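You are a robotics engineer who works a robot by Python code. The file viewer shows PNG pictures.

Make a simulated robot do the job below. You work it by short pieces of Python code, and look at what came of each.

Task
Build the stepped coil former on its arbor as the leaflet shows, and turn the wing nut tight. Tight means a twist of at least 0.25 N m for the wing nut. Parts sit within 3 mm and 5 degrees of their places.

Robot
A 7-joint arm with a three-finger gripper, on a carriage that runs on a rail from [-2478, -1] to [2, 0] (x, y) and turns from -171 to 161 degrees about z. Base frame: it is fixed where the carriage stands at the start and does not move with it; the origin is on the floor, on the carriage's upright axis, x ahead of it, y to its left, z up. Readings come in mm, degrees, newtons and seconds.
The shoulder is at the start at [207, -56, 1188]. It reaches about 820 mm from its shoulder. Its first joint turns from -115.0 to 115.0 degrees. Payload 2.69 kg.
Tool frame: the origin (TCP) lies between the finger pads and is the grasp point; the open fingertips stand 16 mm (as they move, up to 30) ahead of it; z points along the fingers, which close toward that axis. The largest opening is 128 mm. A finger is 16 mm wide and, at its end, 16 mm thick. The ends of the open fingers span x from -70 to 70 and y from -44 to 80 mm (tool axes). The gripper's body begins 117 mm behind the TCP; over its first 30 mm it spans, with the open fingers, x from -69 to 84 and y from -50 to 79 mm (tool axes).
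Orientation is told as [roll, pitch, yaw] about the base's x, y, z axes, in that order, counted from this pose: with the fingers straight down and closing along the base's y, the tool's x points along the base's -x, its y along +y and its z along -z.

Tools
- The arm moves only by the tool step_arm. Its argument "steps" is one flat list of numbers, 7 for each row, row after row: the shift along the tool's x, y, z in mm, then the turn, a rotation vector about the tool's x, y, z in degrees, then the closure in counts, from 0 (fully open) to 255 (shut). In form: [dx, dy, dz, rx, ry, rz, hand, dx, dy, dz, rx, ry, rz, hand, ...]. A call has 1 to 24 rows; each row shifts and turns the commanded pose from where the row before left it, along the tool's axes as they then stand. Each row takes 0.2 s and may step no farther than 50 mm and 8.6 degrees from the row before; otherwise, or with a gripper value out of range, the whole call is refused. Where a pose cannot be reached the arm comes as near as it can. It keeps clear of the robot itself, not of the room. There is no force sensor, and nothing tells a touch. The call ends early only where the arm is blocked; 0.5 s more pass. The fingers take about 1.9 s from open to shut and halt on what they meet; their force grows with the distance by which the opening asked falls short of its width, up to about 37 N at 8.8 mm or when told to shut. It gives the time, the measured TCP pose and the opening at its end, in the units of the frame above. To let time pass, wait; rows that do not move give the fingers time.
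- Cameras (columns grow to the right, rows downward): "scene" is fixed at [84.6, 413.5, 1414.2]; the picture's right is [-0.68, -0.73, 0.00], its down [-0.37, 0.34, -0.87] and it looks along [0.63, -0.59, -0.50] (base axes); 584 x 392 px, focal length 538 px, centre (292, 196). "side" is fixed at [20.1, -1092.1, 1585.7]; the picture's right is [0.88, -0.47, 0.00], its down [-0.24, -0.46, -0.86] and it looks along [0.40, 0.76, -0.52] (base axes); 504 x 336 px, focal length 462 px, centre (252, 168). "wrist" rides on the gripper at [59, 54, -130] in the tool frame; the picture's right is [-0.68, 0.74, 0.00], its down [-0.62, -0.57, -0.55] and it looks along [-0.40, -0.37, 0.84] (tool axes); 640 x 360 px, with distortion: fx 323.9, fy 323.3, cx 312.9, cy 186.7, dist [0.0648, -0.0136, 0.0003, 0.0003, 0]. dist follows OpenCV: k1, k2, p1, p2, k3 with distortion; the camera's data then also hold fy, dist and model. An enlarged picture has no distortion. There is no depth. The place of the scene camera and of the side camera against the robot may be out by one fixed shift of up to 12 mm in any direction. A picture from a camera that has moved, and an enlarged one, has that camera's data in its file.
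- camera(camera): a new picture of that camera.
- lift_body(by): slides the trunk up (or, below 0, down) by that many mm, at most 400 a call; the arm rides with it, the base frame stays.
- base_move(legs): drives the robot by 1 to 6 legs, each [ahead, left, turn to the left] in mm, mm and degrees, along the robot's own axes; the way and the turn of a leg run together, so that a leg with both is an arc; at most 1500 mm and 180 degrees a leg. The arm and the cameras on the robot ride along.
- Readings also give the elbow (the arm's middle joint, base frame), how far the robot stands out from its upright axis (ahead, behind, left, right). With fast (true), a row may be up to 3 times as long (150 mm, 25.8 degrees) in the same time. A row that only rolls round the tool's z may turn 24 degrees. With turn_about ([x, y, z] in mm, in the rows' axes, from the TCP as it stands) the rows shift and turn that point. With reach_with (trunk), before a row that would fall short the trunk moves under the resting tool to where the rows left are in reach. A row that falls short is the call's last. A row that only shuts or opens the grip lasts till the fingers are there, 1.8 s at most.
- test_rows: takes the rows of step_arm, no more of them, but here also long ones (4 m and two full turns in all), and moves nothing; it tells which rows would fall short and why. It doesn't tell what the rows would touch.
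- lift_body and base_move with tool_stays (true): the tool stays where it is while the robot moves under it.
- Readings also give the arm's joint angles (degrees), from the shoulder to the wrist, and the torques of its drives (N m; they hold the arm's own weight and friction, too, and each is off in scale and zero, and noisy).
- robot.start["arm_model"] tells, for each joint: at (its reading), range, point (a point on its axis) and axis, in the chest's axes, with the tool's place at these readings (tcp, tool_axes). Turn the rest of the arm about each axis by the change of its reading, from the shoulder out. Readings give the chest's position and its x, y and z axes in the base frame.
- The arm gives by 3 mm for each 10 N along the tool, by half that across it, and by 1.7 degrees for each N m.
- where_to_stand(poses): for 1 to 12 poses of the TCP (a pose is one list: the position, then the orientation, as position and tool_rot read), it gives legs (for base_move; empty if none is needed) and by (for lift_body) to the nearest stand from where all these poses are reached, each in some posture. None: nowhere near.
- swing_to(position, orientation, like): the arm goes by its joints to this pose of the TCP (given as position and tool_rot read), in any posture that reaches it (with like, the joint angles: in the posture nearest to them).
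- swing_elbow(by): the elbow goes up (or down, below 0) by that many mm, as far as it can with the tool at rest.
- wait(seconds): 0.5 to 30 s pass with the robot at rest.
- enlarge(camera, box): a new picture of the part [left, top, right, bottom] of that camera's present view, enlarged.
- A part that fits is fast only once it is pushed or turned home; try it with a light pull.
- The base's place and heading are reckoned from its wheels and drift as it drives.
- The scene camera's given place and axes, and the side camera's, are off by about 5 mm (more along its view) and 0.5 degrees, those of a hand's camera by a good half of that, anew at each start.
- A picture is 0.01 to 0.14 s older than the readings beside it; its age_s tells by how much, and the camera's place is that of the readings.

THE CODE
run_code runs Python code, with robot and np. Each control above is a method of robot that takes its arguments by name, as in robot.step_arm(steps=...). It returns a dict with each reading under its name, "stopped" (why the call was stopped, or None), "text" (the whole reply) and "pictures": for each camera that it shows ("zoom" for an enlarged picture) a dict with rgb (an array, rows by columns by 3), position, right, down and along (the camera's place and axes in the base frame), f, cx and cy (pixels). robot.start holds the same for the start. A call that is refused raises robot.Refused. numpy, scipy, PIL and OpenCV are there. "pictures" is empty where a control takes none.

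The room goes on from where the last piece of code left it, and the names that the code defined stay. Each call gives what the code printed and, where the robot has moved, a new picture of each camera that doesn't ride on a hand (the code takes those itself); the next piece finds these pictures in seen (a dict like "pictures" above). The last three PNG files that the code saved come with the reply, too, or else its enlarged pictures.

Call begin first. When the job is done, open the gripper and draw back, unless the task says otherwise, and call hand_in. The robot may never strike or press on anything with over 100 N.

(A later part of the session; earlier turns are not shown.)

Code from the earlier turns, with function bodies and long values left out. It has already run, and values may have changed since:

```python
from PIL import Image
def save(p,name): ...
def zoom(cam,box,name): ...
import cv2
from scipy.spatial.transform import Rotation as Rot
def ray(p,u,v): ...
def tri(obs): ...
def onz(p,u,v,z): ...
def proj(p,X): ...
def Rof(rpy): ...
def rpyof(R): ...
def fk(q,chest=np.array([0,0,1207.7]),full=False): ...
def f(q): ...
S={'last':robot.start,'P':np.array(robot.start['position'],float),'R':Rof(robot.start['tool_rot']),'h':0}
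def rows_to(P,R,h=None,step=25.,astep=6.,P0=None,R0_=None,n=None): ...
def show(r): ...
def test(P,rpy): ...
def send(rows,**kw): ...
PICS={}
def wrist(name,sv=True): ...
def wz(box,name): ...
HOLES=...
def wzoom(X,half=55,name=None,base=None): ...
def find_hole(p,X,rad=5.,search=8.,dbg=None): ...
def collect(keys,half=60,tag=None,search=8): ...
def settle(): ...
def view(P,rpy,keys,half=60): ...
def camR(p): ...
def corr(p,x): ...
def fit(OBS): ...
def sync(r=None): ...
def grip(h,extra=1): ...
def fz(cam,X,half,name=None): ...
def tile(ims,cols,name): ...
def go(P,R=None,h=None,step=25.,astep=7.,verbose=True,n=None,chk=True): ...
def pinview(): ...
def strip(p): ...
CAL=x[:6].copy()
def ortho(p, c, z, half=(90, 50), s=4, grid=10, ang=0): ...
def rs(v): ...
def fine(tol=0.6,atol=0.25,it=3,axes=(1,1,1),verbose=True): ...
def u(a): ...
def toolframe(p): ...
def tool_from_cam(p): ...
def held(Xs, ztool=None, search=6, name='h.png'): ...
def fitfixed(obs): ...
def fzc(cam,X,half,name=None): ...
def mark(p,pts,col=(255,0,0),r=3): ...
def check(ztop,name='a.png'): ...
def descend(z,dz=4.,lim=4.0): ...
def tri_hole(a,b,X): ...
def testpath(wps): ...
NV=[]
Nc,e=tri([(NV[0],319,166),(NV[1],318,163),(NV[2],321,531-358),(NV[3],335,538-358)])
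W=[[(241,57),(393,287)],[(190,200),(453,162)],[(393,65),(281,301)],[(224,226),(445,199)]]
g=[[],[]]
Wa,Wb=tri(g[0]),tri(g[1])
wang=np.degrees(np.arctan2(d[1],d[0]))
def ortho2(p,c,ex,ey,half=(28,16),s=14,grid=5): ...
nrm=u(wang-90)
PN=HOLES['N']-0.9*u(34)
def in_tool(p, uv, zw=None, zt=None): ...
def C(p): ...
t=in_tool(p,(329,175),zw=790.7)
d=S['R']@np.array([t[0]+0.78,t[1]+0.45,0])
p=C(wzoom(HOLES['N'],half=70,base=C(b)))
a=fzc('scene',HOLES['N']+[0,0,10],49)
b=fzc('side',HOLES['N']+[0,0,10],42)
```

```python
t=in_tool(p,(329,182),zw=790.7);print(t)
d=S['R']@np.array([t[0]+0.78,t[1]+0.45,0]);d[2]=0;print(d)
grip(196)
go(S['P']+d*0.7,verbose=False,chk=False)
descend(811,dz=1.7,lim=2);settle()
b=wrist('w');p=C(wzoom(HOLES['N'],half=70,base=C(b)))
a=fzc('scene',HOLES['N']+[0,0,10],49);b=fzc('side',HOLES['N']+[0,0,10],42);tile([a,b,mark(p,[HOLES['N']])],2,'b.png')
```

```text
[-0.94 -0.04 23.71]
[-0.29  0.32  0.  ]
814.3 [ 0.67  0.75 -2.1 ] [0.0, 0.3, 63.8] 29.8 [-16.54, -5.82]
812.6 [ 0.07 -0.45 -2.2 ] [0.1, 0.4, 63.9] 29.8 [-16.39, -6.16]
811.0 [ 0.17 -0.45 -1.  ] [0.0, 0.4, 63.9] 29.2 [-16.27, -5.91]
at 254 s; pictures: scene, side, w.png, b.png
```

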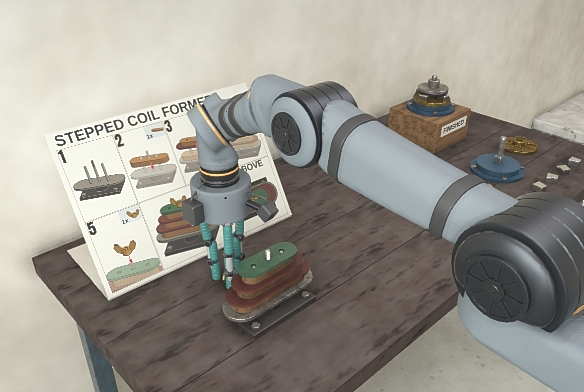

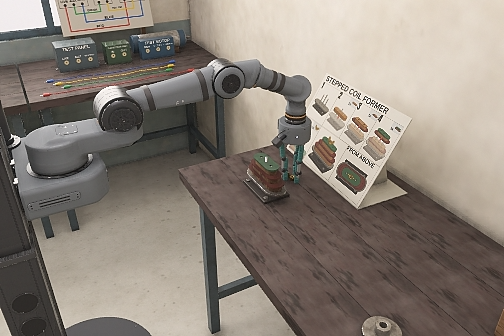

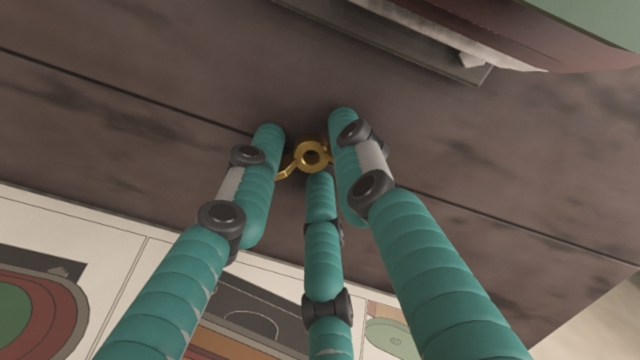

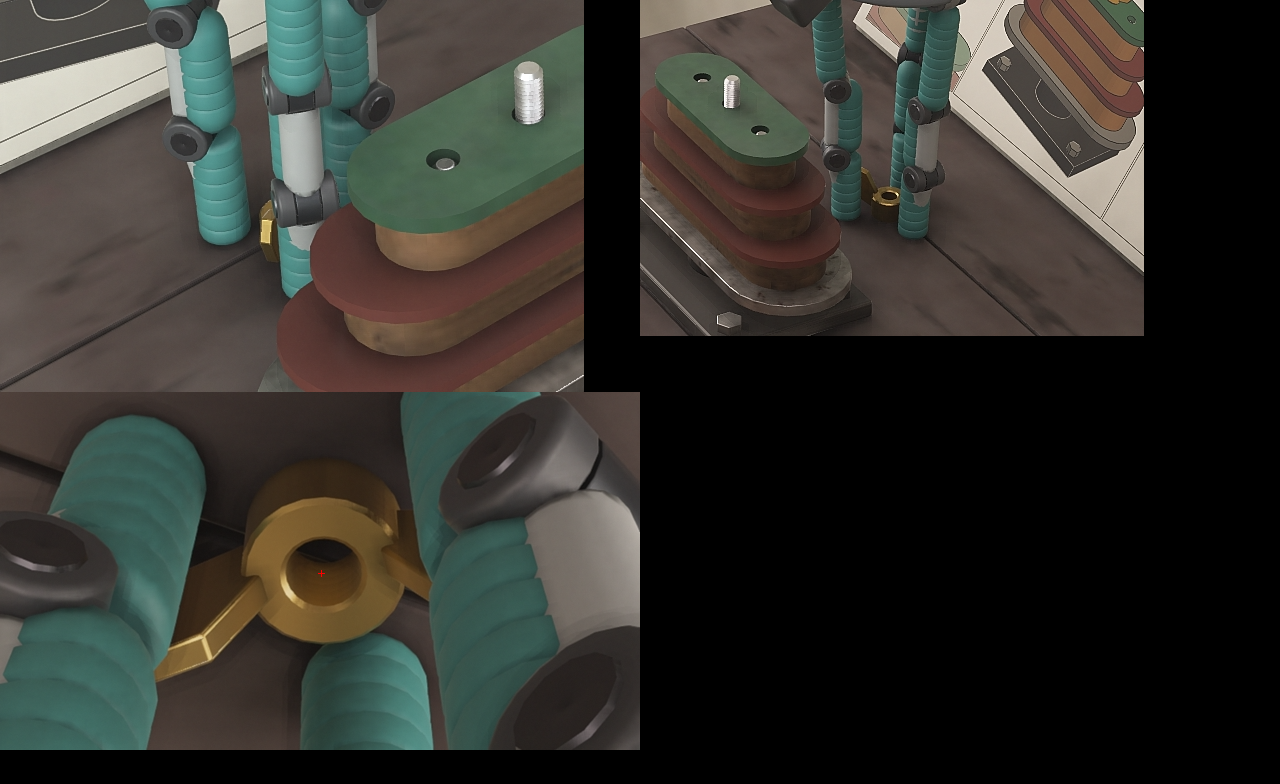

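```python
go(S['P']+[0,0,0.5],verbose=False,chk=False)
send([[0,0,0,0,0,0,h] for h in (204,212,220,228)]);r=grip(228,3);show(r)
def nutpic(zt=19,half=53):
    b=wrist('tmp',False);Pt,Rt=tool_from_cam(b);return C(wzoom(Pt+Rt@[-0.8,-0.5,zt],half=half,base=C(b)))
settle();pa=nutpic()
go(S['P']+[0,0,15],step=4);settle();pb=nutpic()
a=fzc('scene',HOLES['N']+[0,0,20],49);b=fzc('side',HOLES['N']+[0,0,20],42);tile([pa,pb,a,b],2,'b.png')
```

```text
t 256.4 pos [727.0, -30.5, 810.3] rot [0.1, 0.5, 63.9] open 19.1 stop None
  q [2.1, 0.4, 75.4, 40.1, -22.0, 76.6, -87.7] tq [-0.37, -0.02, -16.52, -6.13, -0.11, 0.1, 0.1] chest [0.6, 0.2, 1118.8]
t 258.2 pos [727.8, -28.3, 824.6] rot [0.2, 0.5, 63.9] open 19.1 stop None
  q [2.2, 0.2, 73.6, 40.2, -22.7, 78.6, -88.3] tq [-0.8, -0.05, -16.63, -5.95, -0.06, 0.03, 0.15] chest [0.6, 0.1, 1118.8]
  err [ 1.17  1.45 -1.9 ] 0.55
at 259 s; pictures: scene, side, b.png
```

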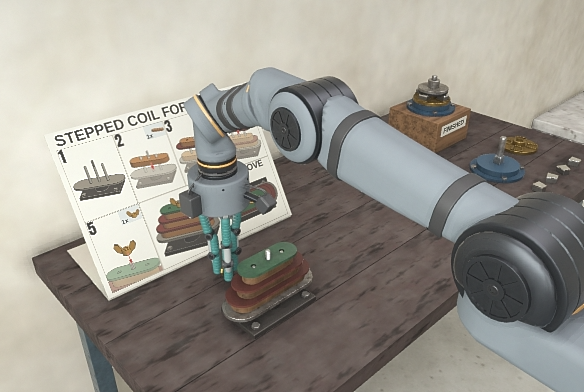

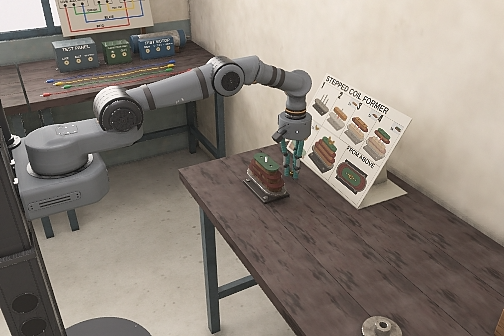

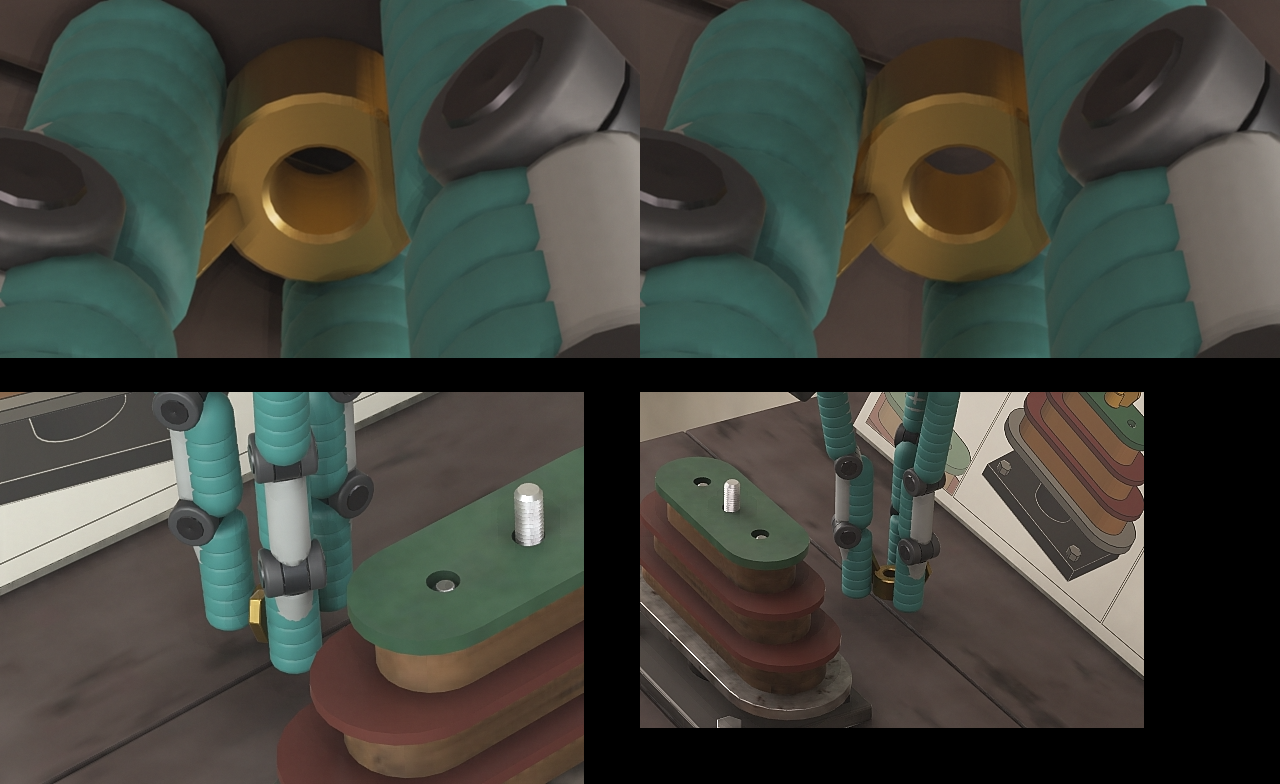

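```python
go([S['P'][0],S['P'][1],880],step=10,verbose=False)
go([705,-32,950],step=12,verbose=False);settle()
pn=nutpic()
def circ(c,n,r,N=72):
    n=n/np.linalg.norm(n);a=np.cross(n,[1,0,0]);a/=np.linalg.norm(a);b=np.cross(n,a);t=np.linspace(0,2*np.pi,N)
    return c+r*(np.outer(np.cos(t),a)+np.outer(np.sin(t),b))
def nut_overlay(p,ct,nt=np.array([0,0,1.]),H=11.,s=2,crop=(190,10,450,310),draw=True):
    Pt,Rt=tool_from_cam(p['raw']);im=cv2.resize(np.asarray(p['rgb']).astype('uint8'),None,fx=s,fy=s,interpolation=cv2.INTER_CUBIC)
    im=np.clip(im*1.5,0,255).astype('uint8')
    if draw:
      for dz,r,col in ((0.5,4.35,(0,255,255)),(0.5,9.4,(0,255,255)),(H-0.5,9.4,(255,0,255)),(H-0.5,4.35,(255,0,255))):
        for X in circ(ct+nt*dz,nt,r):
            uv=(proj(p,Pt+Rt@X)+0.5)*s-0.5;cv2.circle(im,(int(round(uv[0])),int(round(uv[1]))),1,col,-1)
    return im[crop[1]*s:crop[3]*s,crop[0]*s:crop[2]*s]
t0=in_tool(p,(323,571-392),zt=20.);t1=in_tool(pn,(321,191),zt=20.);print(t0,t1)
tile([nut_overlay(p,t0-[0,0,0.5]),nut_overlay(pn,t1-[0,0,0.5]),nut_overlay(pn,t1,draw=False)],3,'a.png')
```

```text
[-1.31 -0.63 20.  ] [-1.81 -1.44 20.  ]
at 263 s; pictures: scene, side, a.png
```

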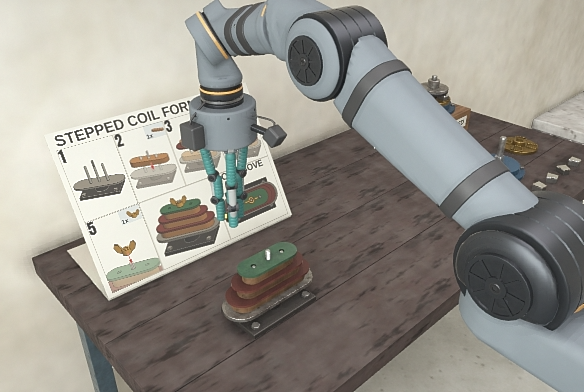

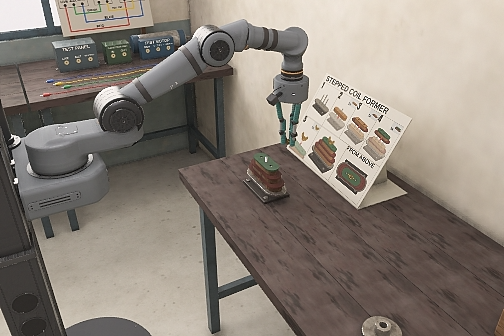

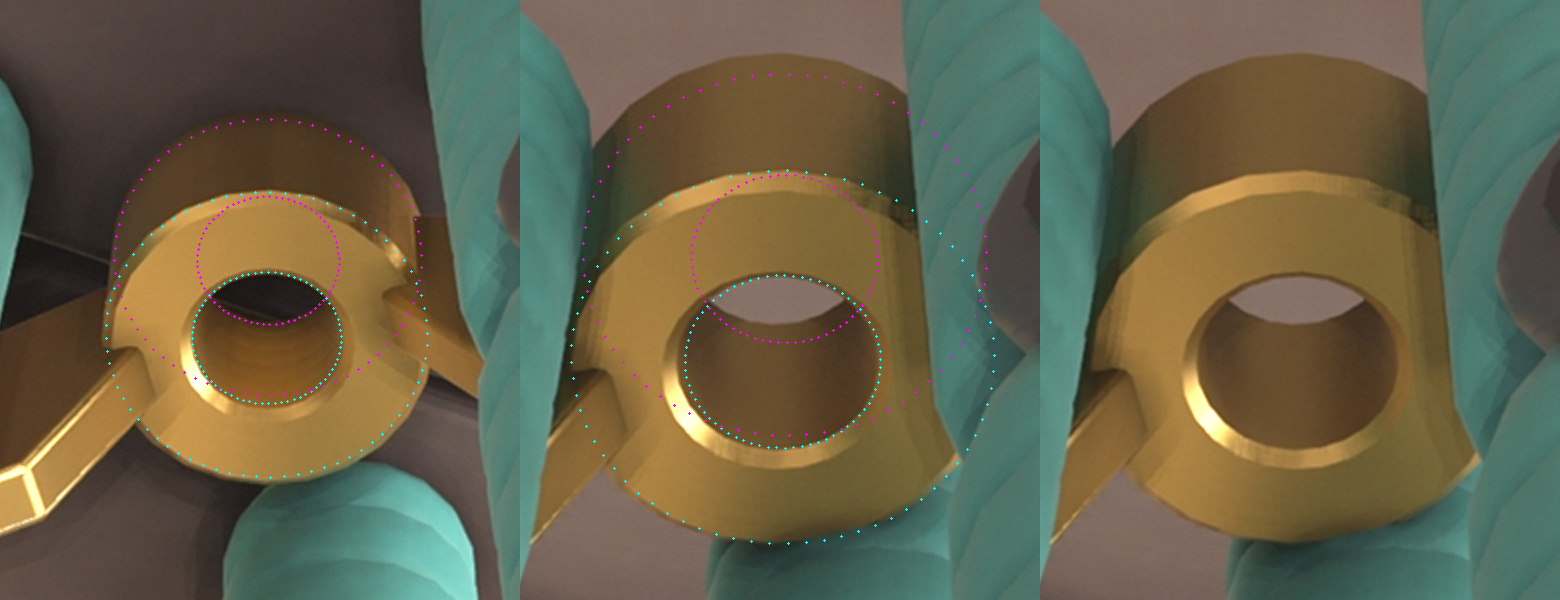

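```python
tl=np.radians(5.2);nN=np.array([np.sin(tl)*np.cos(np.radians(32)),np.sin(tl)*np.sin(np.radians(32)),np.cos(tl)])
tN=in_tool(pn,(319,191),zt=19.7)-nN*0.5;print(tN)
ov=nut_overlay(pn,tN,nN)
bN=tN+11*nN
ax=np.cross(nN,[0,0,1]);Rtilt=Rot.from_rotvec(ax/np.linalg.norm(ax)*tl).as_matrix();print(Rtilt@nN)
STUD=np.array([623.05,-39.7,897.3])
def nutpose(yaw,zb,off=np.zeros(3)):
    R=Rof([0,0,yaw])@Rtilt;return np.r_[STUD[:2],zb]+off-R@bN,R
P,R=nutpose(105,930);print(P,rpyof(R))
go(P,R,step=12,astep=5);fine(tol=1.0,it=2)
b=wrist('w');pw=C(wzoom(STUD+[0,0,18],half=70,base=C(b)))
a=fzc('scene',STUD+[0,0,20],49);b2=fzc('side',STUD+[0,0,20],42);tile([ov[:392],pw,a,b2],2,'b.png')
```

```text
[-1.61 -1.48 19.2 ]
[0. 0. 1.]
[621.53 -43.29 959.93] [ -2.76  -4.41 105.11]
t 264.8 pos [620.8, -41.7, 957.7] rot [-2.4, -4.5, 105.2] open 19.1 stop None
  q [7.9, -1.5, 34.0, 89.6, -11.7, 65.5, -132.7] tq [-0.59, -0.23, -11.98, -6.11, 0.0, 0.19, 0.14] chest [0.5, 0.1, 1118.4]
  err [-0.73  1.59 -2.23] 0.39
fine [623.0, -43.4, 959.5] [-3.0, -4.4, 105.1] err [ 1.47 -0.11 -0.43] 2
at 267 s; pictures: scene, side, w.png, b.png
```

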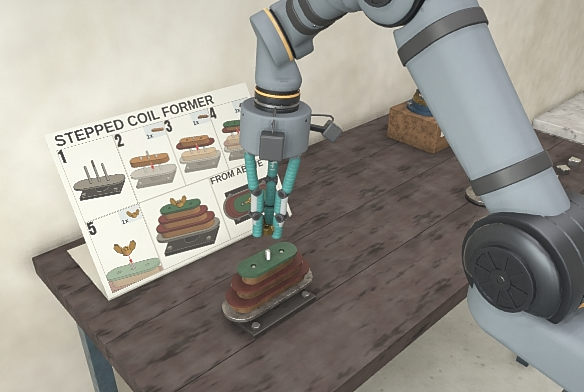

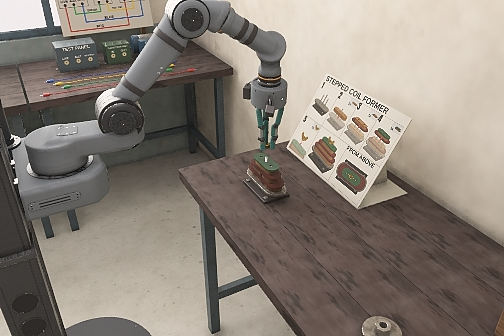

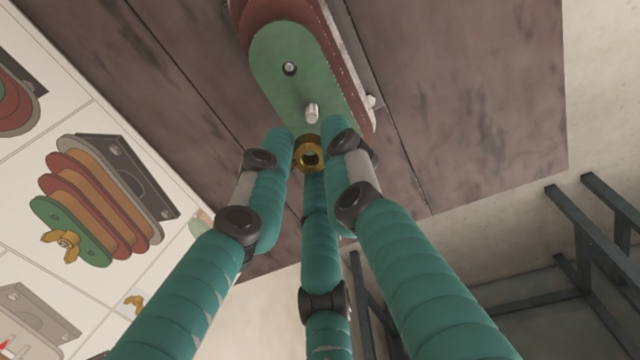

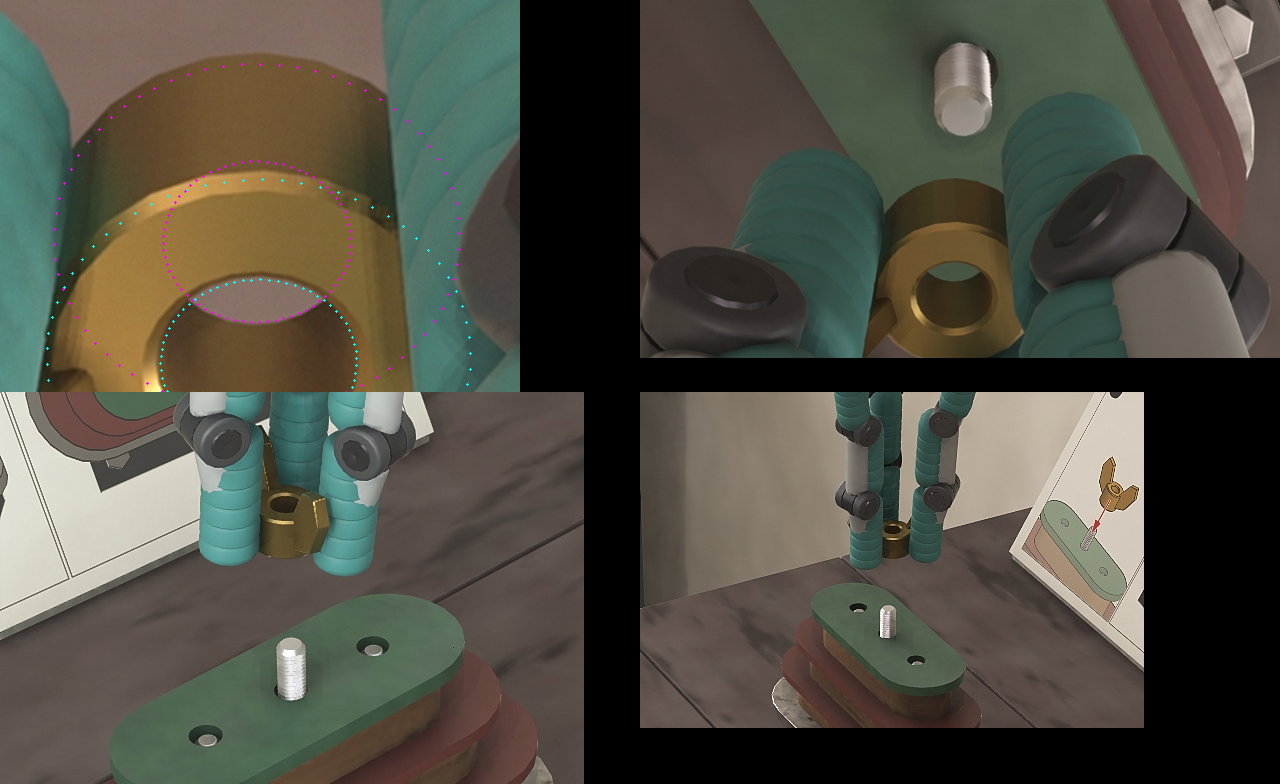

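```python
sF,e=tri([(a,291,646-392),(b2,887.7-640,609-392)]);print('stud',sF,e)
nF,e=tri([(a,285.5,503-392),(b2,893-640,530-392)]);print('nut top',nF,e)
P=S['P']+[0,0,-(nF[2]-11-sF[2]-4)]+np.r_[(sF-nF)[:2],0]*0.9
go(P,step=8,verbose=True);settle()
def crop_up(p,X,hw,s,pts=(),circs=()):
    c=proj(p,X);x0,y0=int(c[0]-hw),int(c[1]-hw)
    im=np.asarray(p['rgb']).astype('uint8')[max(y0,0):y0+2*hw,max(x0,0):x0+2*hw];x0=max(x0,0);y0=max(y0,0)
    im=cv2.resize(im,None,fx=s,fy=s,interpolation=cv2.INTER_CUBIC);im=np.clip(im*1.3,0,255).astype('uint8')
    q=dict(p);q['rgb']=im;q['f']=p['f']*s;q['cx']=(p['cx']-x0+0.5)*s-0.5;q['cy']=(p['cy']-y0+0.5)*s-0.5
    return q
def drawc(q,circs):
    im=q['rgb'].copy()
    for c,r,col in circs:
        for X in circ(np.array(c,float),np.array([0,0,1.]),r,48):
            uv=proj(q,X);cv2.circle(im,(int(round(uv[0])),int(round(uv[1]))),1,col,-1)
    return im
def nutviews(zc=905):
    X=np.r_[sF[:2],zc]
    a=crop_up(fzc('scene',X,49),X,80,4);b=crop_up(fzc('side',X,42),X,53,6);return a,b
qa,qb=nutviews();tile([qa,qb],2,'a.png')
```

```text
stud [623.25 -39.58 896.85] [0.08, 0.08]
nut top [625.16 -40.68 942.1 ] [0.02, 0.02]
t 268.6 pos [620.4, -41.8, 930.1] rot [-2.9, -4.4, 105.1] open 19.1 stop None
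  q [7.8, -1.4, 36.1, 93.4, -8.8, 58.1, -131.3] tq [-0.2, 0.03, -12.25, -5.88, 0.09, 0.15, 0.06] chest [0.6, 0.2, 1118.4]
  err [0.59 0.5  0.42] 0.14
at 269 s; pictures: scene, side, a.png
```

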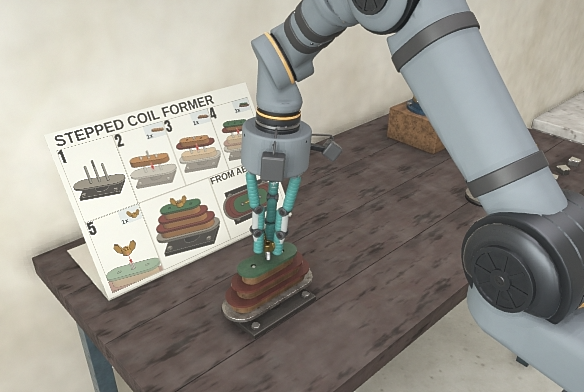

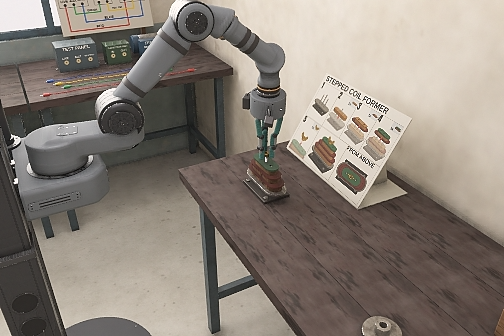

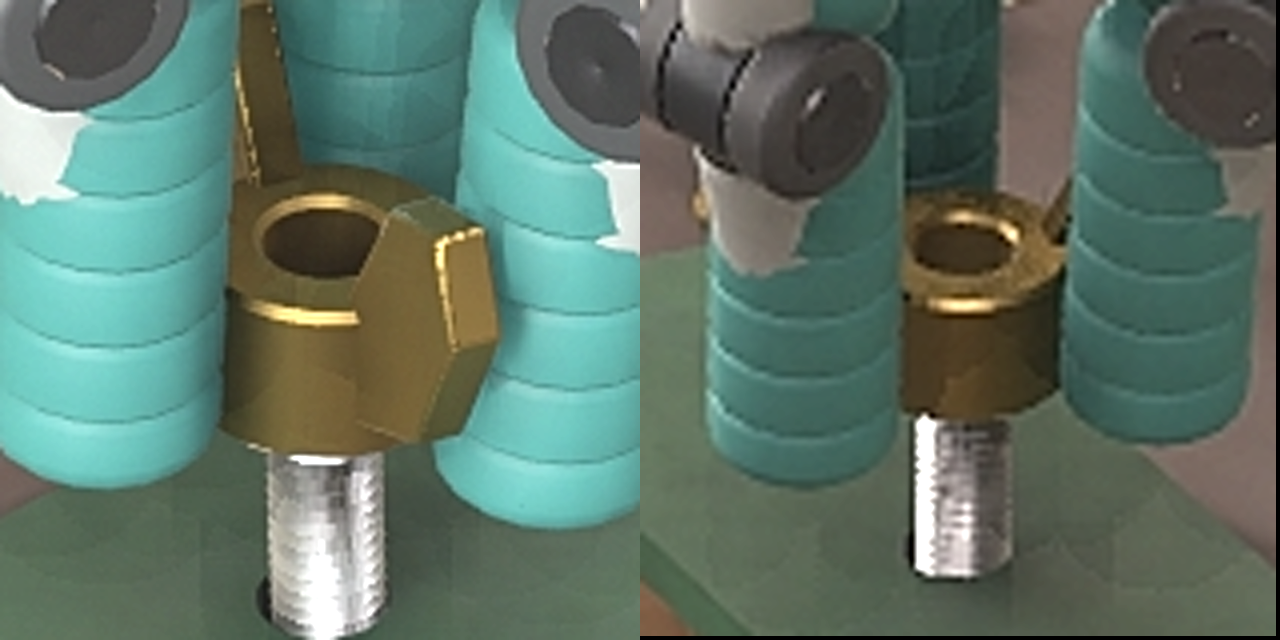

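```python
print(tri([(qa,327,241),(qb,323,243)]),sF)
z0=S['P'][2]
ok=descend(z0-9,dz=1.0,lim=3.0)
settle();qa,qb=nutviews(900);tile([qa,qb],2,'a.png');pn2=nutpic();save(pn2,'b.png')
```

```text
(array([622.75, -39.64, 912.42]), [0.25, 0.25]) [623.25 -39.58 896.85]
928.7 [0.19 0.1  0.12] [-2.9, -4.4, 105.1] 19.1 [-12.61, -5.78]
927.7 [0.29 0.1  0.82] [-2.9, -4.4, 105.1] 19.1 [-12.37, -5.86]
926.7 [ 1.39 -0.   -0.18] [-2.9, -4.4, 105.1] 19.1 [-12.33, -5.29]
925.7 [-0.31  0.2   0.72] [-2.7, -4.3, 105.0] 19.1 [-12.27, -5.51]
924.7 [ 1.39 -0.5   0.52] [-2.7, -4.3, 105.0] 19.1 [-12.42, -5.32]
923.7 [ 1.59 -0.9  -1.28] [-2.7, -4.3, 105.0] 19.1 [-12.45, -5.31]
922.7 [ 0.79  0.6  -0.28] [-2.7, -4.3, 104.9] 19.1 [-12.41, -6.19]
921.7 [0.79 0.6  0.82] [-2.7, -4.3, 105.0] 19.1 [-12.56, -5.55]
920.7 [ 0.19  0.1  -0.18] [-2.7, -4.3, 105.0] 19.1 [-12.27, -5.36]
at 274 s; pictures: scene, side, a.png, b.png
```

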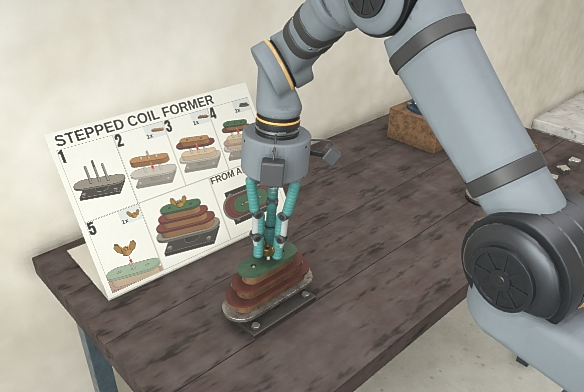

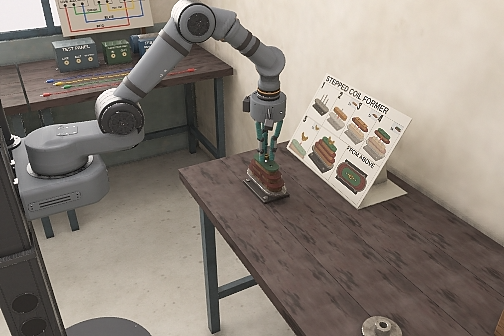

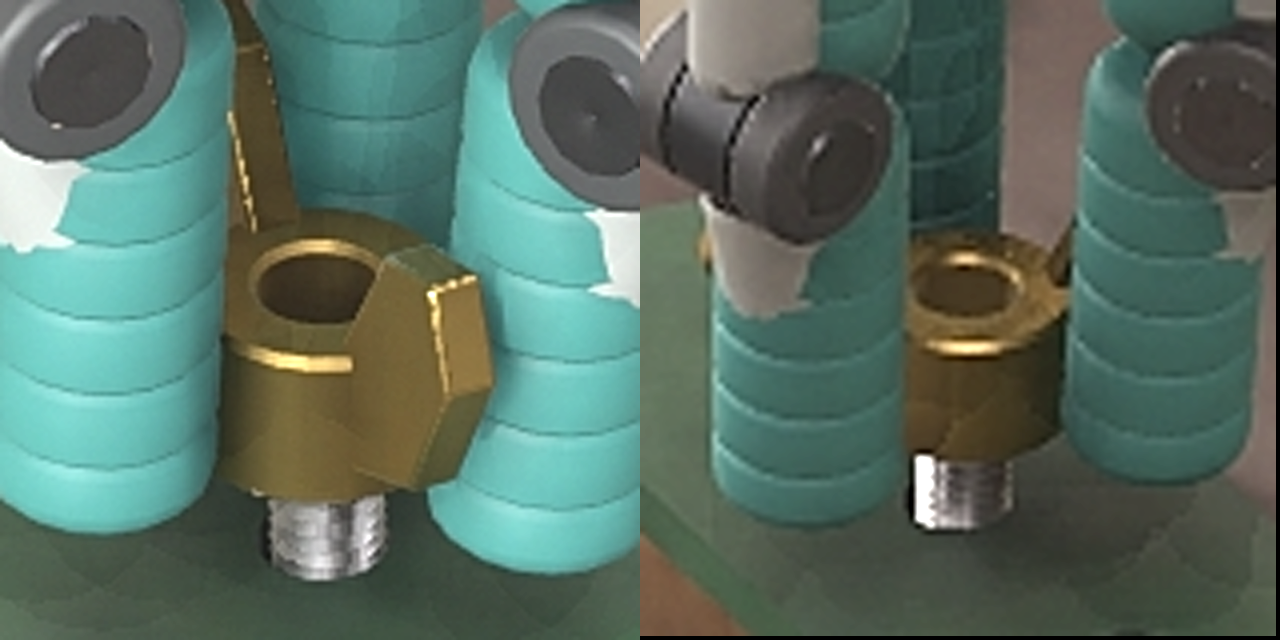

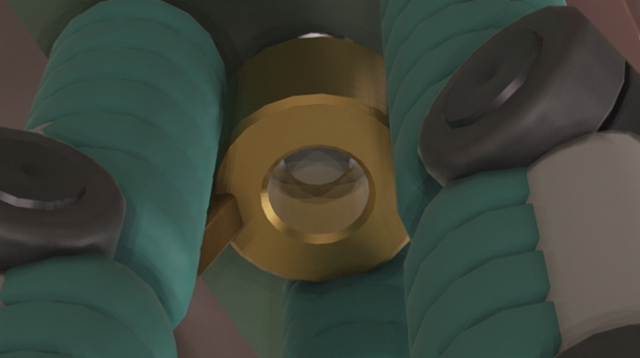

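```python
print(tri([(qa,321,286),(qb,325,286)]))
def descend2(z,dz=1.,dt=1.8,base=-12.45):
    while S['P'][2]>z+1e-6:
        P=S['P'].copy();P[2]=max(z,P[2]-dz)
        r=go(P,step=3,verbose=False,chk=False)
        print(round(P[2],1),np.array(r['position'])-P,r['tool_rot'],r['opening'],r['joint torques'])
        if r['joint torques'][2]-base>dt: print('CONTACT');return False
    return True
descend2(S['P'][2]-6)
settle();qa,qb=nutviews(900);tile([qa,qb],2,'a.png');pn2=nutpic();save(pn2,'b.png')
```

```text
(array([623.28, -39.37, 903.51]), [0.13, 0.13])
919.7 [ 1.89  0.1  -0.28] [-2.7, -4.3, 105.0] 19.1 [-0.54, -0.05, -12.41, -5.29, 0.1, 0.03, 0.15]
918.7 [ 0.99 -0.5  -0.18] [-2.7, -4.3, 105.0] 19.1 [-0.65, -0.29, -12.54, -5.52, 0.08, 0.11, 0.16]
917.7 [1.59 0.5  0.42] [-2.8, -4.4, 105.1] 19.1 [-2.05, -0.9, -12.45, -5.13, 0.51, 0.17, 0.16]
916.7 [1.59 0.5  1.42] [-2.8, -4.4, 105.0] 19.1 [-1.51, -1.08, -11.51, -5.56, 0.47, 0.07, 0.07]
915.7 [1.69 0.5  2.42] [-2.7, -4.3, 105.1] 19.1 [-1.77, -1.05, -11.84, -5.41, 0.59, 0.0, 0.1]
914.7 [1.69 0.5  3.42] [-2.8, -4.3, 105.0] 19.1 [-1.95, -0.85, -9.66, -4.61, 0.38, -0.19, 0.12]
CONTACT
at 277 s; pictures: scene, side, a.png, b.png
```

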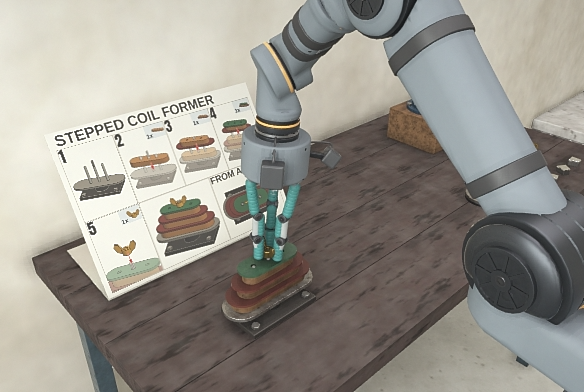

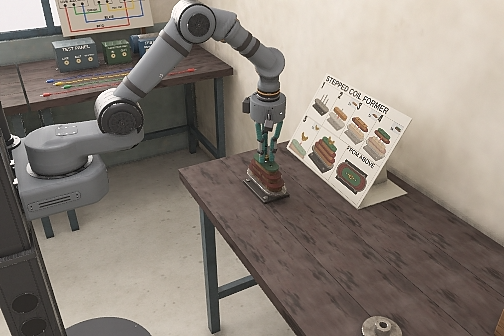

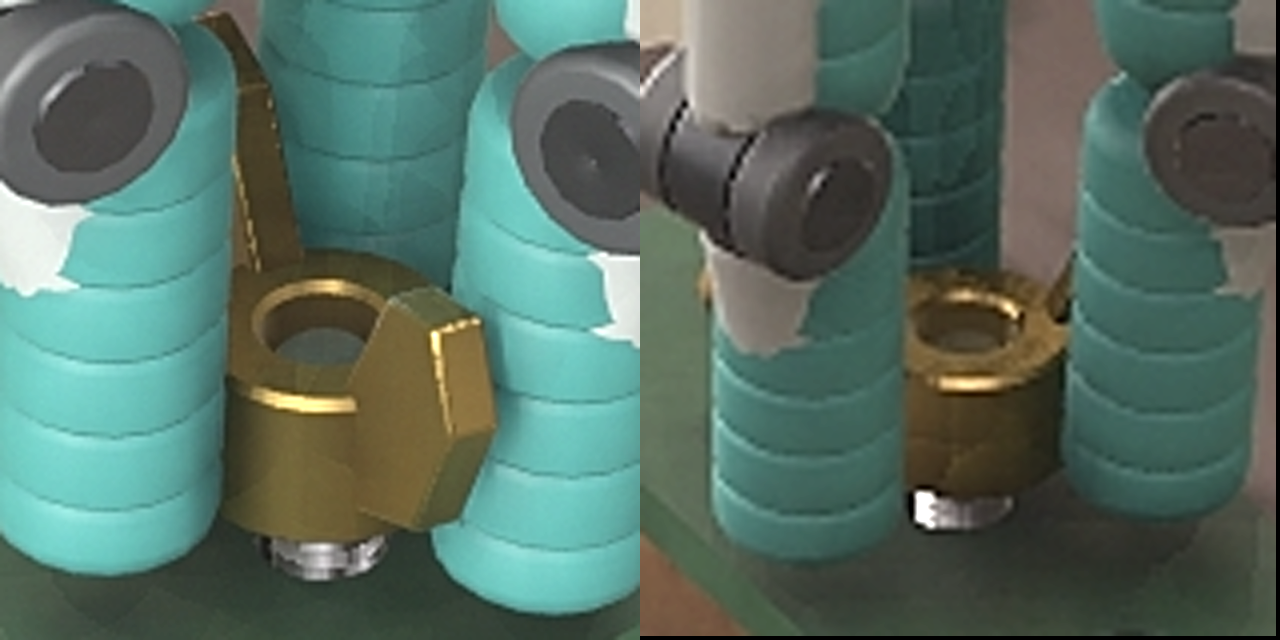

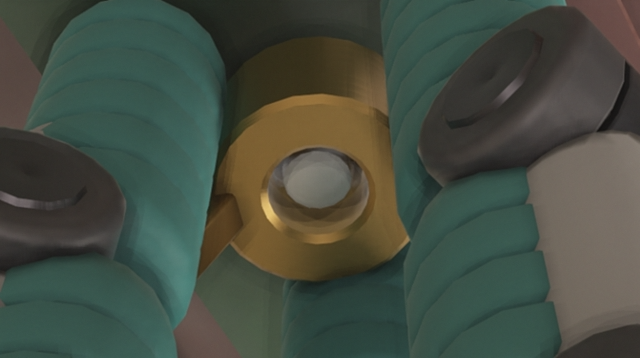

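```python
print(tri([(qa,322,326),(qb,327,323)]))
go(S['P']+[0,0,1.2],verbose=False,chk=False)
def turn(deg,piv,dz=0.,astep=6.,verbose=True,h=None):
    # clockwise from above by deg, about the vertical through tool point piv
    c=S['P']+S['R']@piv;n=int(np.ceil(abs(deg)/astep-1e-9));rows=[];P0,Ra=S['P'],S['R']
    for i in range(1,n+1):
        Rz=Rot.from_euler('z',-deg*i/n,degrees=True).as_matrix();R=Rz@S['R'];P=c+[0,0,dz*i/n]-R@piv
        rows+=rows_to(P,R,h,P0=P0,R0_=Ra,n=1);P0,Ra=P,R
    for i in range(0,len(rows),24):
        t=robot.test_rows(steps=[float(x) for r in rows[i:i+24] for x in r])['text']
        if 'every row is in reach' not in t: sync();raise RuntimeError(t)
        r=send(rows[i:i+24])
        if r['stopped']: print(r['text']);sync();raise RuntimeError('stopped')
    S['P'],S['R']=P0,Ra
    if h is not None:S['h']=h
    lag=np.degrees(Rot.from_matrix(Rof(r['tool_rot']).T@Ra).as_rotvec())
    if verbose: print('yaw',r['tool_rot'][2],'q7',r['joint angles'][6],'err',np.array(r['position'])-P0,'lag',lag,'open',r['opening'],'tq',r['joint torques'],'z',r['position'][2])
    return r
pivN=tN+5.5*nN
for i in range(4): turn(30,pivN,dz=-0.1)
settle();qa,qb=nutviews(900);tile([qa,qb],2,'a.png');pn2=nutpic();save(pn2,'b.png')
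```

```text
(array([623.45, -39.51, 899.98]), [0.11, 0.11])
yaw 75.1 q7 -99.1 err [1.58 0.45 0.82] lag [-0.04 -0.31  0.01] open 19.5 tq [-1.4, -1.02, -10.8, -5.4, 0.65, 0.14, 0.09] z 916.6
yaw 44.7 q7 -66.4 err [1.74 0.48 1.62] lag [-0.07 -0.33 -0.39] open 19.5 tq [-1.57, -0.17, -11.61, -4.09, 0.42, 0.53, 0.18] z 917.3
yaw 15.0 q7 -33.5 err [ 1.96 -0.62  0.72] lag [-0.15 -0.01 -0.11] open 19.5 tq [-2.12, -1.21, -11.5, -4.09, 0.86, 0.51, 0.1] z 916.3
yaw -14.9 q7 -2.5 err [ 2.82 -1.71  0.52] lag [-0.14  0.09 -0.01] open 19.5 tq [-3.33, -1.52, -11.37, -3.66, 0.7, 0.95, 0.19] z 916.0
at 283 s; pictures: scene, side, a.png, b.png
```

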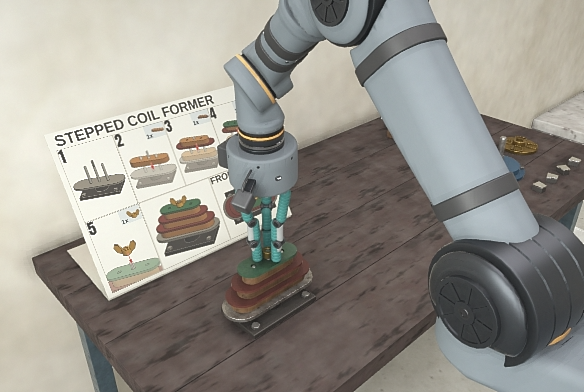

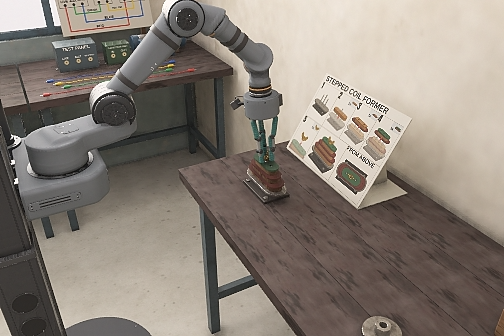

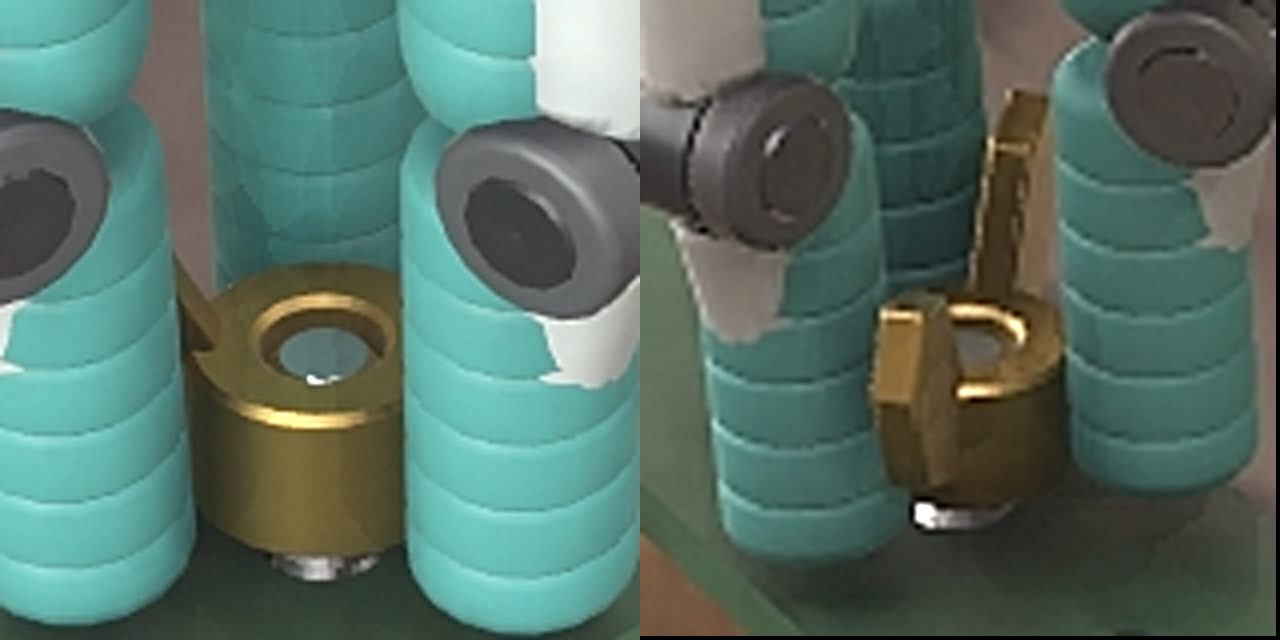

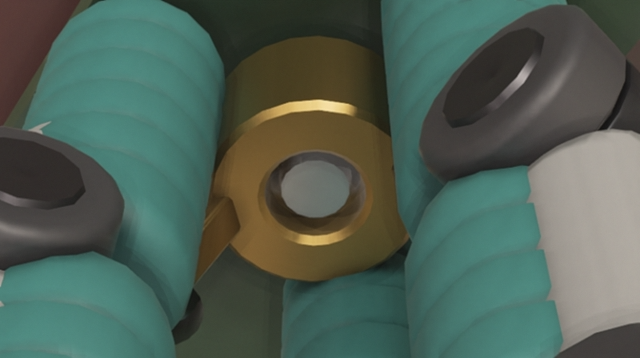

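```python
print(tri([(qa,322,339),(qb,329,339)]))
go(S['P']+[0.7,-0.8,0],verbose=False,chk=False)
for i in range(5):
    r=turn(30,pivN,dz=-0.22)
    if abs(r['joint torques'][6])>0.4: break
settle();qa,qb=nutviews(900);tile([qa,qb],2,'a.png');pn2=nutpic();save(pn2,'b.png')
```

```text
(array([623.63, -39.7 , 898.58]), [0.0, 0.0])
yaw -45.2 q7 26.4 err [ 1.24 -0.27  0.44] lag [-0.26 -0.12 -0.3 ] open 19.5 tq [-3.2, -1.46, -12.9, -5.32, 0.92, 0.03, 0.19] z 915.7
yaw -75.2 q7 52.9 err [ 1.14 -2.59  0.66] lag [-0.16 -0.12 -0.3 ] open 19.5 tq [-3.53, -2.75, -13.31, -6.18, 0.97, 0.24, 0.2] z 915.7
yaw -105.1 q7 78.2 err [-0.55 -2.75  0.38] lag [-0.35 -0.12 -0.2 ] open 19.5 tq [-3.76, -2.16, -14.23, -6.47, 1.07, -0.32, 0.19] z 915.2
yaw -134.9 q7 102.3 err [-0.11 -2.07  1.2 ] lag [-0.34 -0.11 -0.  ] open 19.5 tq [-3.27, -1.84, -15.04, -7.12, 1.06, -0.55, 0.2] z 915.8
yaw -165.3 q7 128.2 err [-1.23 -1.67  0.62] lag [-0.17 -0.03 -0.4 ] open 19.5 tq [-2.15, -1.34, -15.44, -7.89, 0.62, -0.12, 0.2] z 915.0
at 291 s; pictures: scene, side, a.png, b.png
```

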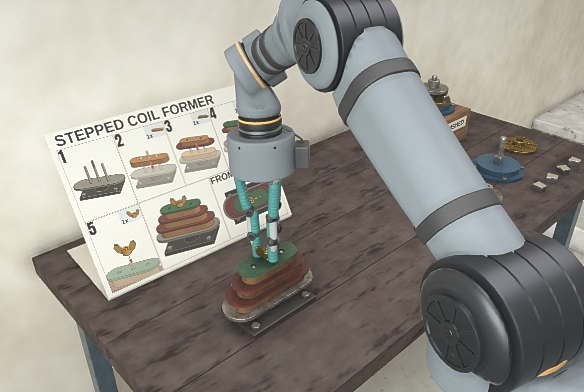

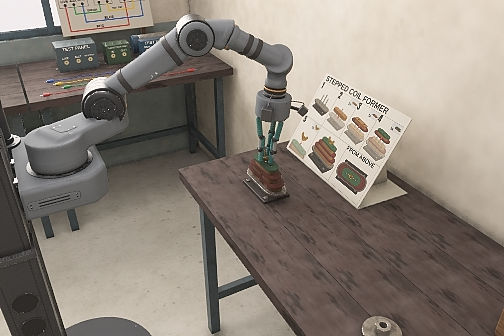

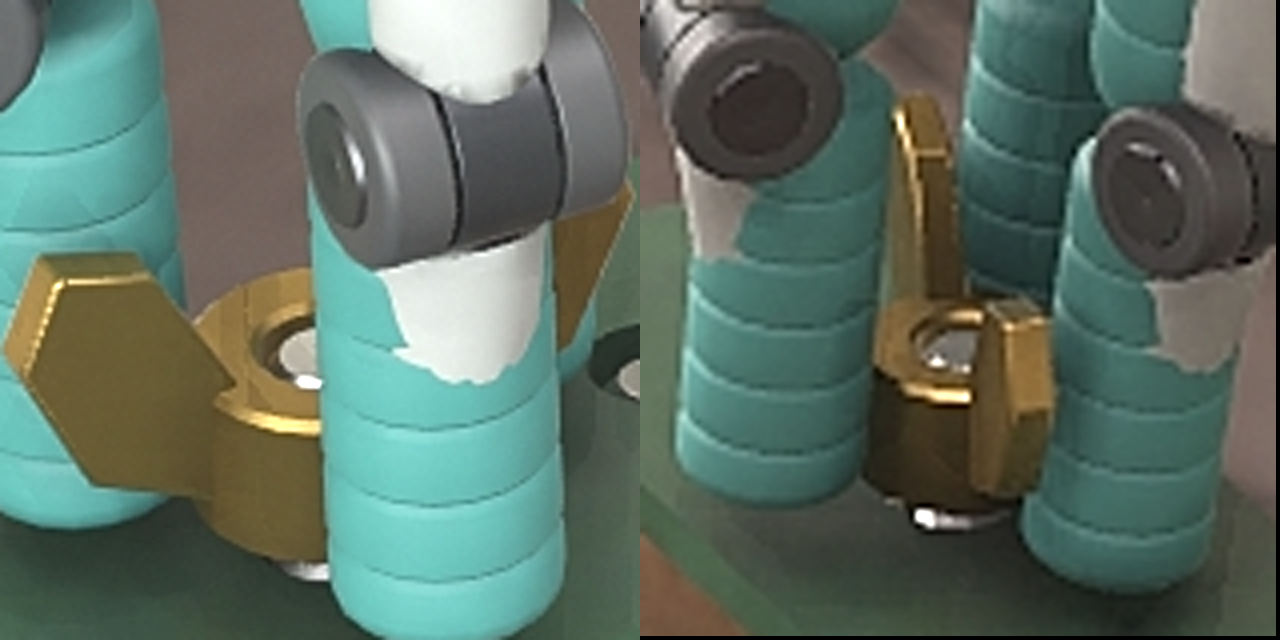

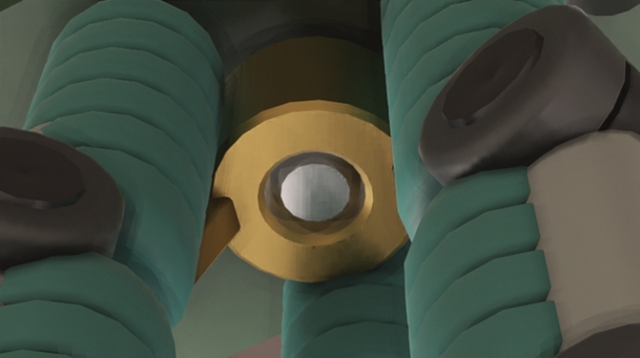

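```python
wing=60-165.3
send([[0,0,0,0,0,0,h] for h in (215,200,185)]);S['h']=185
go(S['P']+[0,0,6],h=160,verbose=False,chk=False);grip(120)
go([623.1,-39.7,926],[0,0,-165],verbose=False)
r=sync()
go([623.1,-39.7,926],[0,0,-165],verbose=False)
def roll(deg,h=None):
    n=int(np.ceil(abs(deg)/20.));rows=[[0,0,0,0,0,deg/n,S['h']]]*n
    t=robot.test_rows(steps=[float(x) for r in rows for x in r])['text']
    if 'every row is in reach' not in t: raise RuntimeError(t)
    r=send(rows);S['R']=S['R']@Rot.from_euler('z',deg,degrees=True).as_matrix()
    if r['stopped']: print(r['text']);raise RuntimeError('stopped')
    return r
r=roll(-295);show(r)
fine(tol=1.0,it=2)
b=wrist('w');pw=C(wzoom([623.1,-39.7,898],half=70,base=C(b)))
qa,qb=nutviews(897);tile([qa,qb,pw],2,'a.png')
```

```text
t 299.1 pos [622.3, -41.6, 926.2] rot [0.0, 0.0, 130.3] open 67.2 stop None
  q [5.5, -2.0, 37.7, 90.8, -16.3, 60.3, -150.0] tq [-0.98, 0.33, -12.52, -5.28, 0.0, 0.0, 0.14] chest [-0.1, -1.5, 1117.1]
fine [623.3, -39.3, 926.8] [0.0, 0.1, 130.0] err [0.2 0.4 0.8] 2
at 302 s; pictures: scene, side, w.png, a.png
```

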